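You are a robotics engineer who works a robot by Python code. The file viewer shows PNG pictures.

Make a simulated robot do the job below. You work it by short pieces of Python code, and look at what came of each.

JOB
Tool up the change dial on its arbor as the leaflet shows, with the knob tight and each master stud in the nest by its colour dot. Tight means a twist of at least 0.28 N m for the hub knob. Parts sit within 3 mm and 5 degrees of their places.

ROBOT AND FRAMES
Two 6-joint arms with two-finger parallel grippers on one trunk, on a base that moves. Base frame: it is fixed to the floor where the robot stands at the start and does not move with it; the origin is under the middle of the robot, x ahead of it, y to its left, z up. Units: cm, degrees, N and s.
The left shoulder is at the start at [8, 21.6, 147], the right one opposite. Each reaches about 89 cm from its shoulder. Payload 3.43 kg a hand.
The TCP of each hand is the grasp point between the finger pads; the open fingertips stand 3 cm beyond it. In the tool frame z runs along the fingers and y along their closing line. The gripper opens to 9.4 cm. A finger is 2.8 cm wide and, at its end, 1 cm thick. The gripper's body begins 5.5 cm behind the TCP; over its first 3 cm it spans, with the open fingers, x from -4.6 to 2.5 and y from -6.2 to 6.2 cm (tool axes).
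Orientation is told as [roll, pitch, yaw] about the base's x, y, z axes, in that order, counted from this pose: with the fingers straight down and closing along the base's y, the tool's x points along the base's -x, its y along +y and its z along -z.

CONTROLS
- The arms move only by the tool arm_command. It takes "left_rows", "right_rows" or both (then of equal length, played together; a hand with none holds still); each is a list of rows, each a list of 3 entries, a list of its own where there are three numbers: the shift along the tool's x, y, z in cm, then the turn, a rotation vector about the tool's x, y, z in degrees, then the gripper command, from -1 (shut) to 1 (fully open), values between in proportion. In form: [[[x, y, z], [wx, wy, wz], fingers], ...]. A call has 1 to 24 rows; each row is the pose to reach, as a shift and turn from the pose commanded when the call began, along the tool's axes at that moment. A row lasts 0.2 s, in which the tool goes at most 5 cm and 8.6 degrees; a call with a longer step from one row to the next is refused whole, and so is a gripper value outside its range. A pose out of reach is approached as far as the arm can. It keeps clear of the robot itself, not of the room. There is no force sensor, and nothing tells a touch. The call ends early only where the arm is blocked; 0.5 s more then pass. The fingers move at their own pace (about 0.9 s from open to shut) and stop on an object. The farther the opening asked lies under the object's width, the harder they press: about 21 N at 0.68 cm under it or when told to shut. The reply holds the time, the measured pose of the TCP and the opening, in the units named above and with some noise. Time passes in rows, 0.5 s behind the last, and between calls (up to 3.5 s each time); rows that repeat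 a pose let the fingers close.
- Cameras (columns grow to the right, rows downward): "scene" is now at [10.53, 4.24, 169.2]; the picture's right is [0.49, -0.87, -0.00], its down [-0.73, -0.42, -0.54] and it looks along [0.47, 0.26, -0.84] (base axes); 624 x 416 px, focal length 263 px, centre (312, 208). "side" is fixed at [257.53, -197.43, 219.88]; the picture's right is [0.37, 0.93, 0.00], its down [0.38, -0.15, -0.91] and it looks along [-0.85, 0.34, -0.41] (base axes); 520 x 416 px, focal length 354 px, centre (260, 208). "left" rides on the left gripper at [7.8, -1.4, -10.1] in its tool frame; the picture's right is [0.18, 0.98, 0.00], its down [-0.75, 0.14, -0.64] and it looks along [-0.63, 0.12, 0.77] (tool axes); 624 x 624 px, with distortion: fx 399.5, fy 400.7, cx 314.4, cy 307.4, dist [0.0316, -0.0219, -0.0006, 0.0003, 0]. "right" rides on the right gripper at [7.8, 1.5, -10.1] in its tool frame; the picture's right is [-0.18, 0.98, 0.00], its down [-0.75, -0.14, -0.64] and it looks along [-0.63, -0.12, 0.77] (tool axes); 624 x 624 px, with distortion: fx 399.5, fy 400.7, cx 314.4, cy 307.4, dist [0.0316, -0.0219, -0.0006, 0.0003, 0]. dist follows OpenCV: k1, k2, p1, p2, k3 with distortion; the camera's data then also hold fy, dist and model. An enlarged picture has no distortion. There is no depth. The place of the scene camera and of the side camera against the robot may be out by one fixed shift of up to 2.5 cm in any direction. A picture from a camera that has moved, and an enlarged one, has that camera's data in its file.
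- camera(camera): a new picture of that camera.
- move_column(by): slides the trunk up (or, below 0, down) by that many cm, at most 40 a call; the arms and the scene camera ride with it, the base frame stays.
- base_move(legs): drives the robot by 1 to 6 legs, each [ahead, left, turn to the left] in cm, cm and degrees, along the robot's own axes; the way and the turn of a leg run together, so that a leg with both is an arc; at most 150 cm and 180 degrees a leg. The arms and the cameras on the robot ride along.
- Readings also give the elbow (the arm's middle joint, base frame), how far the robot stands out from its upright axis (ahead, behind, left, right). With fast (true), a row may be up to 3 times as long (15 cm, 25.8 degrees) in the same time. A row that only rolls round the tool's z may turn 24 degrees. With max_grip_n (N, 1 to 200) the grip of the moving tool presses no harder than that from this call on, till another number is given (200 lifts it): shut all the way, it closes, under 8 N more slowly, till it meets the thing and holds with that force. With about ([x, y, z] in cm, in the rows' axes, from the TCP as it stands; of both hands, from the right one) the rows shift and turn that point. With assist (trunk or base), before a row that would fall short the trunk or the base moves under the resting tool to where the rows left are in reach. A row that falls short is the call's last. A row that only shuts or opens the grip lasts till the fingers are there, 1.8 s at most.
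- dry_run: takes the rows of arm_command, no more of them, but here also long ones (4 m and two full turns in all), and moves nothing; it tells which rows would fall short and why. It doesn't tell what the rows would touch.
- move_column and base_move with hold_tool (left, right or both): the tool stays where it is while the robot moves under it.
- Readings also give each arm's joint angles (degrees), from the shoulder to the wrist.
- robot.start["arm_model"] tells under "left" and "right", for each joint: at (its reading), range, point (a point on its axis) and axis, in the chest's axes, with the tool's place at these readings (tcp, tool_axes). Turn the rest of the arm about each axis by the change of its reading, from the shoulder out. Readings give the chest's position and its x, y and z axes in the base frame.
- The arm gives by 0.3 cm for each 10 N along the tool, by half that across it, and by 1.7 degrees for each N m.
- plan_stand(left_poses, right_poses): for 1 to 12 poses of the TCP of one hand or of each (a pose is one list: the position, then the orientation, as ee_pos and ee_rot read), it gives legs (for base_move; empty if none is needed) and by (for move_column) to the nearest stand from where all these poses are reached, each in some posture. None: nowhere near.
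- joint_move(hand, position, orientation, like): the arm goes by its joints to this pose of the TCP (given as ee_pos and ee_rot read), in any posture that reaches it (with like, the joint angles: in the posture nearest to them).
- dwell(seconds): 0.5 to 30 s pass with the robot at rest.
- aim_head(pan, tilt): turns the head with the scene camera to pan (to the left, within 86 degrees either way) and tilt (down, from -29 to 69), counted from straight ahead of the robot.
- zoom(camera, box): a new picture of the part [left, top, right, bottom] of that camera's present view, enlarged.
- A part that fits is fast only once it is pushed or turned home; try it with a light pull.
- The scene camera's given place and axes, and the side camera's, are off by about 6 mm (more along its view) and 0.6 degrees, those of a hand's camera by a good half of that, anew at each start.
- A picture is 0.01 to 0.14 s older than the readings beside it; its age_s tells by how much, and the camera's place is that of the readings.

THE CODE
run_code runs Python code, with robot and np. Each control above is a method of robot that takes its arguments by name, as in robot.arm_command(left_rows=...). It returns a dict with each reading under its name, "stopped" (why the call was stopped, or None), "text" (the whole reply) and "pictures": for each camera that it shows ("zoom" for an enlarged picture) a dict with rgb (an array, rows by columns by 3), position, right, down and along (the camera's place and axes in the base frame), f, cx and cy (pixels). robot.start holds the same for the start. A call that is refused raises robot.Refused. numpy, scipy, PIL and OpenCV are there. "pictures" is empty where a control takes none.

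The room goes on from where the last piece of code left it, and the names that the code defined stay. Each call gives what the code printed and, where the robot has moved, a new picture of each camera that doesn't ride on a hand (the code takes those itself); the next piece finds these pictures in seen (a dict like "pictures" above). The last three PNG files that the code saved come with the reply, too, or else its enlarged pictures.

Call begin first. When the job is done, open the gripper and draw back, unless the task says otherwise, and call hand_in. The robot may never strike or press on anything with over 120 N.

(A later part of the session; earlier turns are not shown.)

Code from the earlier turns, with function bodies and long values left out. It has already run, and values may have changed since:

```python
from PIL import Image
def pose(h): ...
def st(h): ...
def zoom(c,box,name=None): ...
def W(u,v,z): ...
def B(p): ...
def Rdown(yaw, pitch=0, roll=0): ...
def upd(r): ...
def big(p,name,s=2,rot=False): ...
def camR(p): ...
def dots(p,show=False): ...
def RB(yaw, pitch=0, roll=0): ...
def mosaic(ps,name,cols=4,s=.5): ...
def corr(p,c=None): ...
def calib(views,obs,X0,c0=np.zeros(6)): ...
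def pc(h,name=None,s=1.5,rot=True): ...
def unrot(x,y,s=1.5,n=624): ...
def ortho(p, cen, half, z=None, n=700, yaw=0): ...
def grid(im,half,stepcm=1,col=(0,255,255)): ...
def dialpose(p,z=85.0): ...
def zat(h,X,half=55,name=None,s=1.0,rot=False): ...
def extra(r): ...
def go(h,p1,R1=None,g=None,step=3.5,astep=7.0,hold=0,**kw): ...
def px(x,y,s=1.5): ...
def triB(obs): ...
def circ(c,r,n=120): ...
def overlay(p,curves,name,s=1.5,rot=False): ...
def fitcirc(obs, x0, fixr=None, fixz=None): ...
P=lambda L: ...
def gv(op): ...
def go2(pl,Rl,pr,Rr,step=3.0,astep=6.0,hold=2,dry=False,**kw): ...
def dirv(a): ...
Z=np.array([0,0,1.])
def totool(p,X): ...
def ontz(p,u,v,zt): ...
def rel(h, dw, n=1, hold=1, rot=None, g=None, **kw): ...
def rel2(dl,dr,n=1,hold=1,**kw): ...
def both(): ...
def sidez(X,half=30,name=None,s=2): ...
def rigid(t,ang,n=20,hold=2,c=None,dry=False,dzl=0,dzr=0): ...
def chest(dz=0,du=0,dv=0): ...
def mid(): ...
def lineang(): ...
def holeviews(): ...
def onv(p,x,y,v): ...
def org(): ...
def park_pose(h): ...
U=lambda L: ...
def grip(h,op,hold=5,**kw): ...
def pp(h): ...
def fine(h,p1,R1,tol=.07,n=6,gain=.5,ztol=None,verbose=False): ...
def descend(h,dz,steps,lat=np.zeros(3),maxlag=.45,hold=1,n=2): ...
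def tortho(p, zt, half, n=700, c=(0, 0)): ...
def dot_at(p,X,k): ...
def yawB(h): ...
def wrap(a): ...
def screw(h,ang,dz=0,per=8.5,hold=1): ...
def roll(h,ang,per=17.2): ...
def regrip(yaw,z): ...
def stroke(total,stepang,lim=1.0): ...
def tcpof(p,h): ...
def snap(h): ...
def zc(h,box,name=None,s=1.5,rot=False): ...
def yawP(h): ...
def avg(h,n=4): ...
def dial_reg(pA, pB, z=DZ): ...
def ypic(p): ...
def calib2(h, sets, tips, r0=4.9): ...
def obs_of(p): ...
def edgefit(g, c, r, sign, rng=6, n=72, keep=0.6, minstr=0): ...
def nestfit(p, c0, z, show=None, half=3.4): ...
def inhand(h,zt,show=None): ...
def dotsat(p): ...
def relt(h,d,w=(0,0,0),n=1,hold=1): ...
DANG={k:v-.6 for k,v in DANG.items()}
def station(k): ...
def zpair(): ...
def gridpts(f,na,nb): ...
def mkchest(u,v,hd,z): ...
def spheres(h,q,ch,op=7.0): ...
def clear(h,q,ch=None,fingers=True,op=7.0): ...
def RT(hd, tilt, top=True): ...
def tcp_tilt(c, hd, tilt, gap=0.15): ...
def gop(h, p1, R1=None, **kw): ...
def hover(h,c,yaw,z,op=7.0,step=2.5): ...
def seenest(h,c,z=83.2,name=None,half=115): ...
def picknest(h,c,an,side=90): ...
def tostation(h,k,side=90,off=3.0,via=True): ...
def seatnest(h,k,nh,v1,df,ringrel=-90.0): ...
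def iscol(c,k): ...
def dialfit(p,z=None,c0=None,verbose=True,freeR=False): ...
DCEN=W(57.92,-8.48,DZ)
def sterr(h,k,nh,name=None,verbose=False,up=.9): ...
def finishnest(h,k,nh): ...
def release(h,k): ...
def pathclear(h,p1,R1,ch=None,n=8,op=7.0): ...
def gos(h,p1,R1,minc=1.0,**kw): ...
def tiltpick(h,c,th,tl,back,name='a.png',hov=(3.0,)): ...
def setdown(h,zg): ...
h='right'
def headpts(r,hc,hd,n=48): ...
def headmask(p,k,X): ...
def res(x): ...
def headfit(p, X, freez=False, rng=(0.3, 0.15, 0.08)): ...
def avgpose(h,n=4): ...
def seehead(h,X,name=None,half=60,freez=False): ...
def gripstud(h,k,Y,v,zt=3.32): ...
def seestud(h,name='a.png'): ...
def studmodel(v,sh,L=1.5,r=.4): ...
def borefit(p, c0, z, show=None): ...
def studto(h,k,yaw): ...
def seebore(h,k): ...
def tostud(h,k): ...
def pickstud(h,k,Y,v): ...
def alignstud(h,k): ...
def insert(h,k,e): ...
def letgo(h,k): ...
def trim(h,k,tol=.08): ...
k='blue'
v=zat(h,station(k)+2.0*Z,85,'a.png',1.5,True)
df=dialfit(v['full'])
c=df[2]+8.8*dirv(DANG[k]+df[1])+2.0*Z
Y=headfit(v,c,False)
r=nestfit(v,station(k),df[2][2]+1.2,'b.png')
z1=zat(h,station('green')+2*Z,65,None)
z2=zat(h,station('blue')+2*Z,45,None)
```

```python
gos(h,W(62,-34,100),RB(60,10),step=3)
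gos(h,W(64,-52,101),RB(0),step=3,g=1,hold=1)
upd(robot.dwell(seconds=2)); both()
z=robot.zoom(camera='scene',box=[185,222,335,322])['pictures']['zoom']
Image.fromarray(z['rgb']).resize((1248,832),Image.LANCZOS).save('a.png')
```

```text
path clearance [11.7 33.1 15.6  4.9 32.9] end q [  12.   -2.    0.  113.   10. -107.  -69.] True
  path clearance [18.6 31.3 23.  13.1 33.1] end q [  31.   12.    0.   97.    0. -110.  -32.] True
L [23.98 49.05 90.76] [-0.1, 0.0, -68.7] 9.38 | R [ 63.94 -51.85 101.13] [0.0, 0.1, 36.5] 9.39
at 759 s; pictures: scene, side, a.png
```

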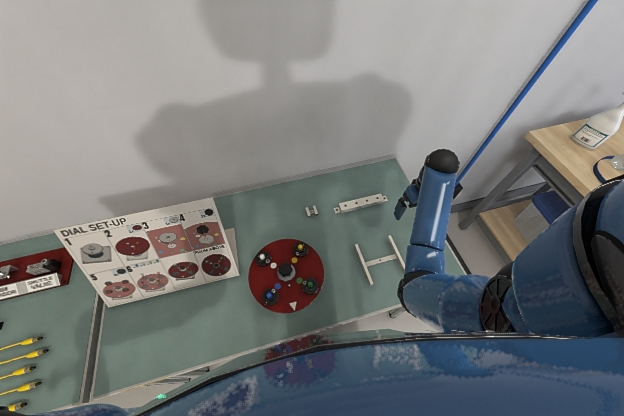

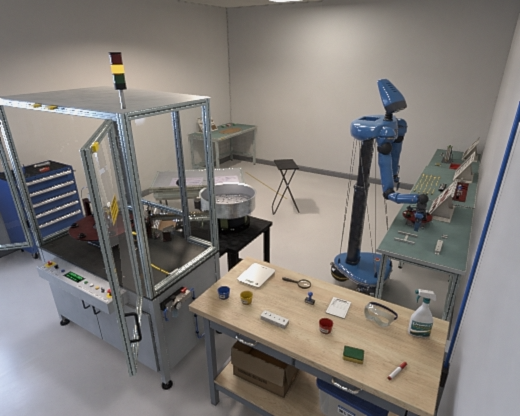

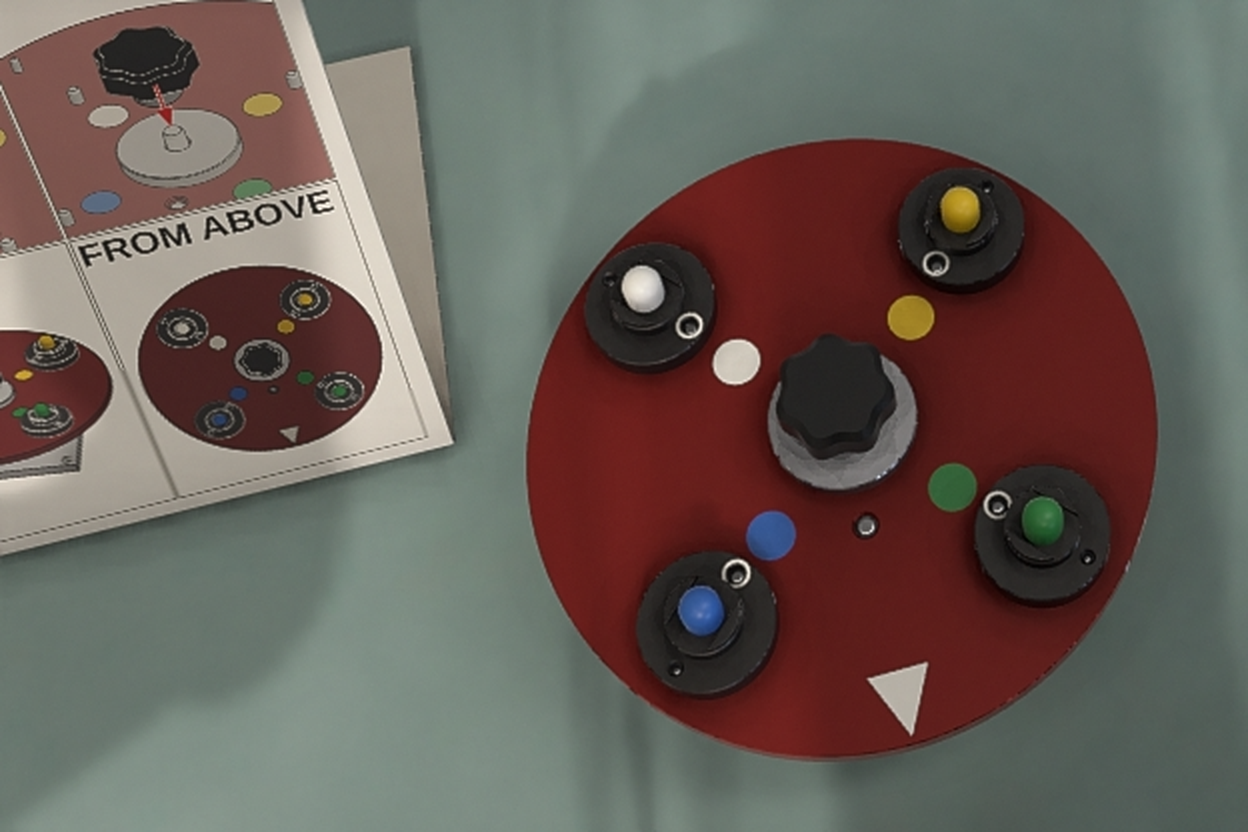

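Request:
hand_in()

```text
Handed in.
```

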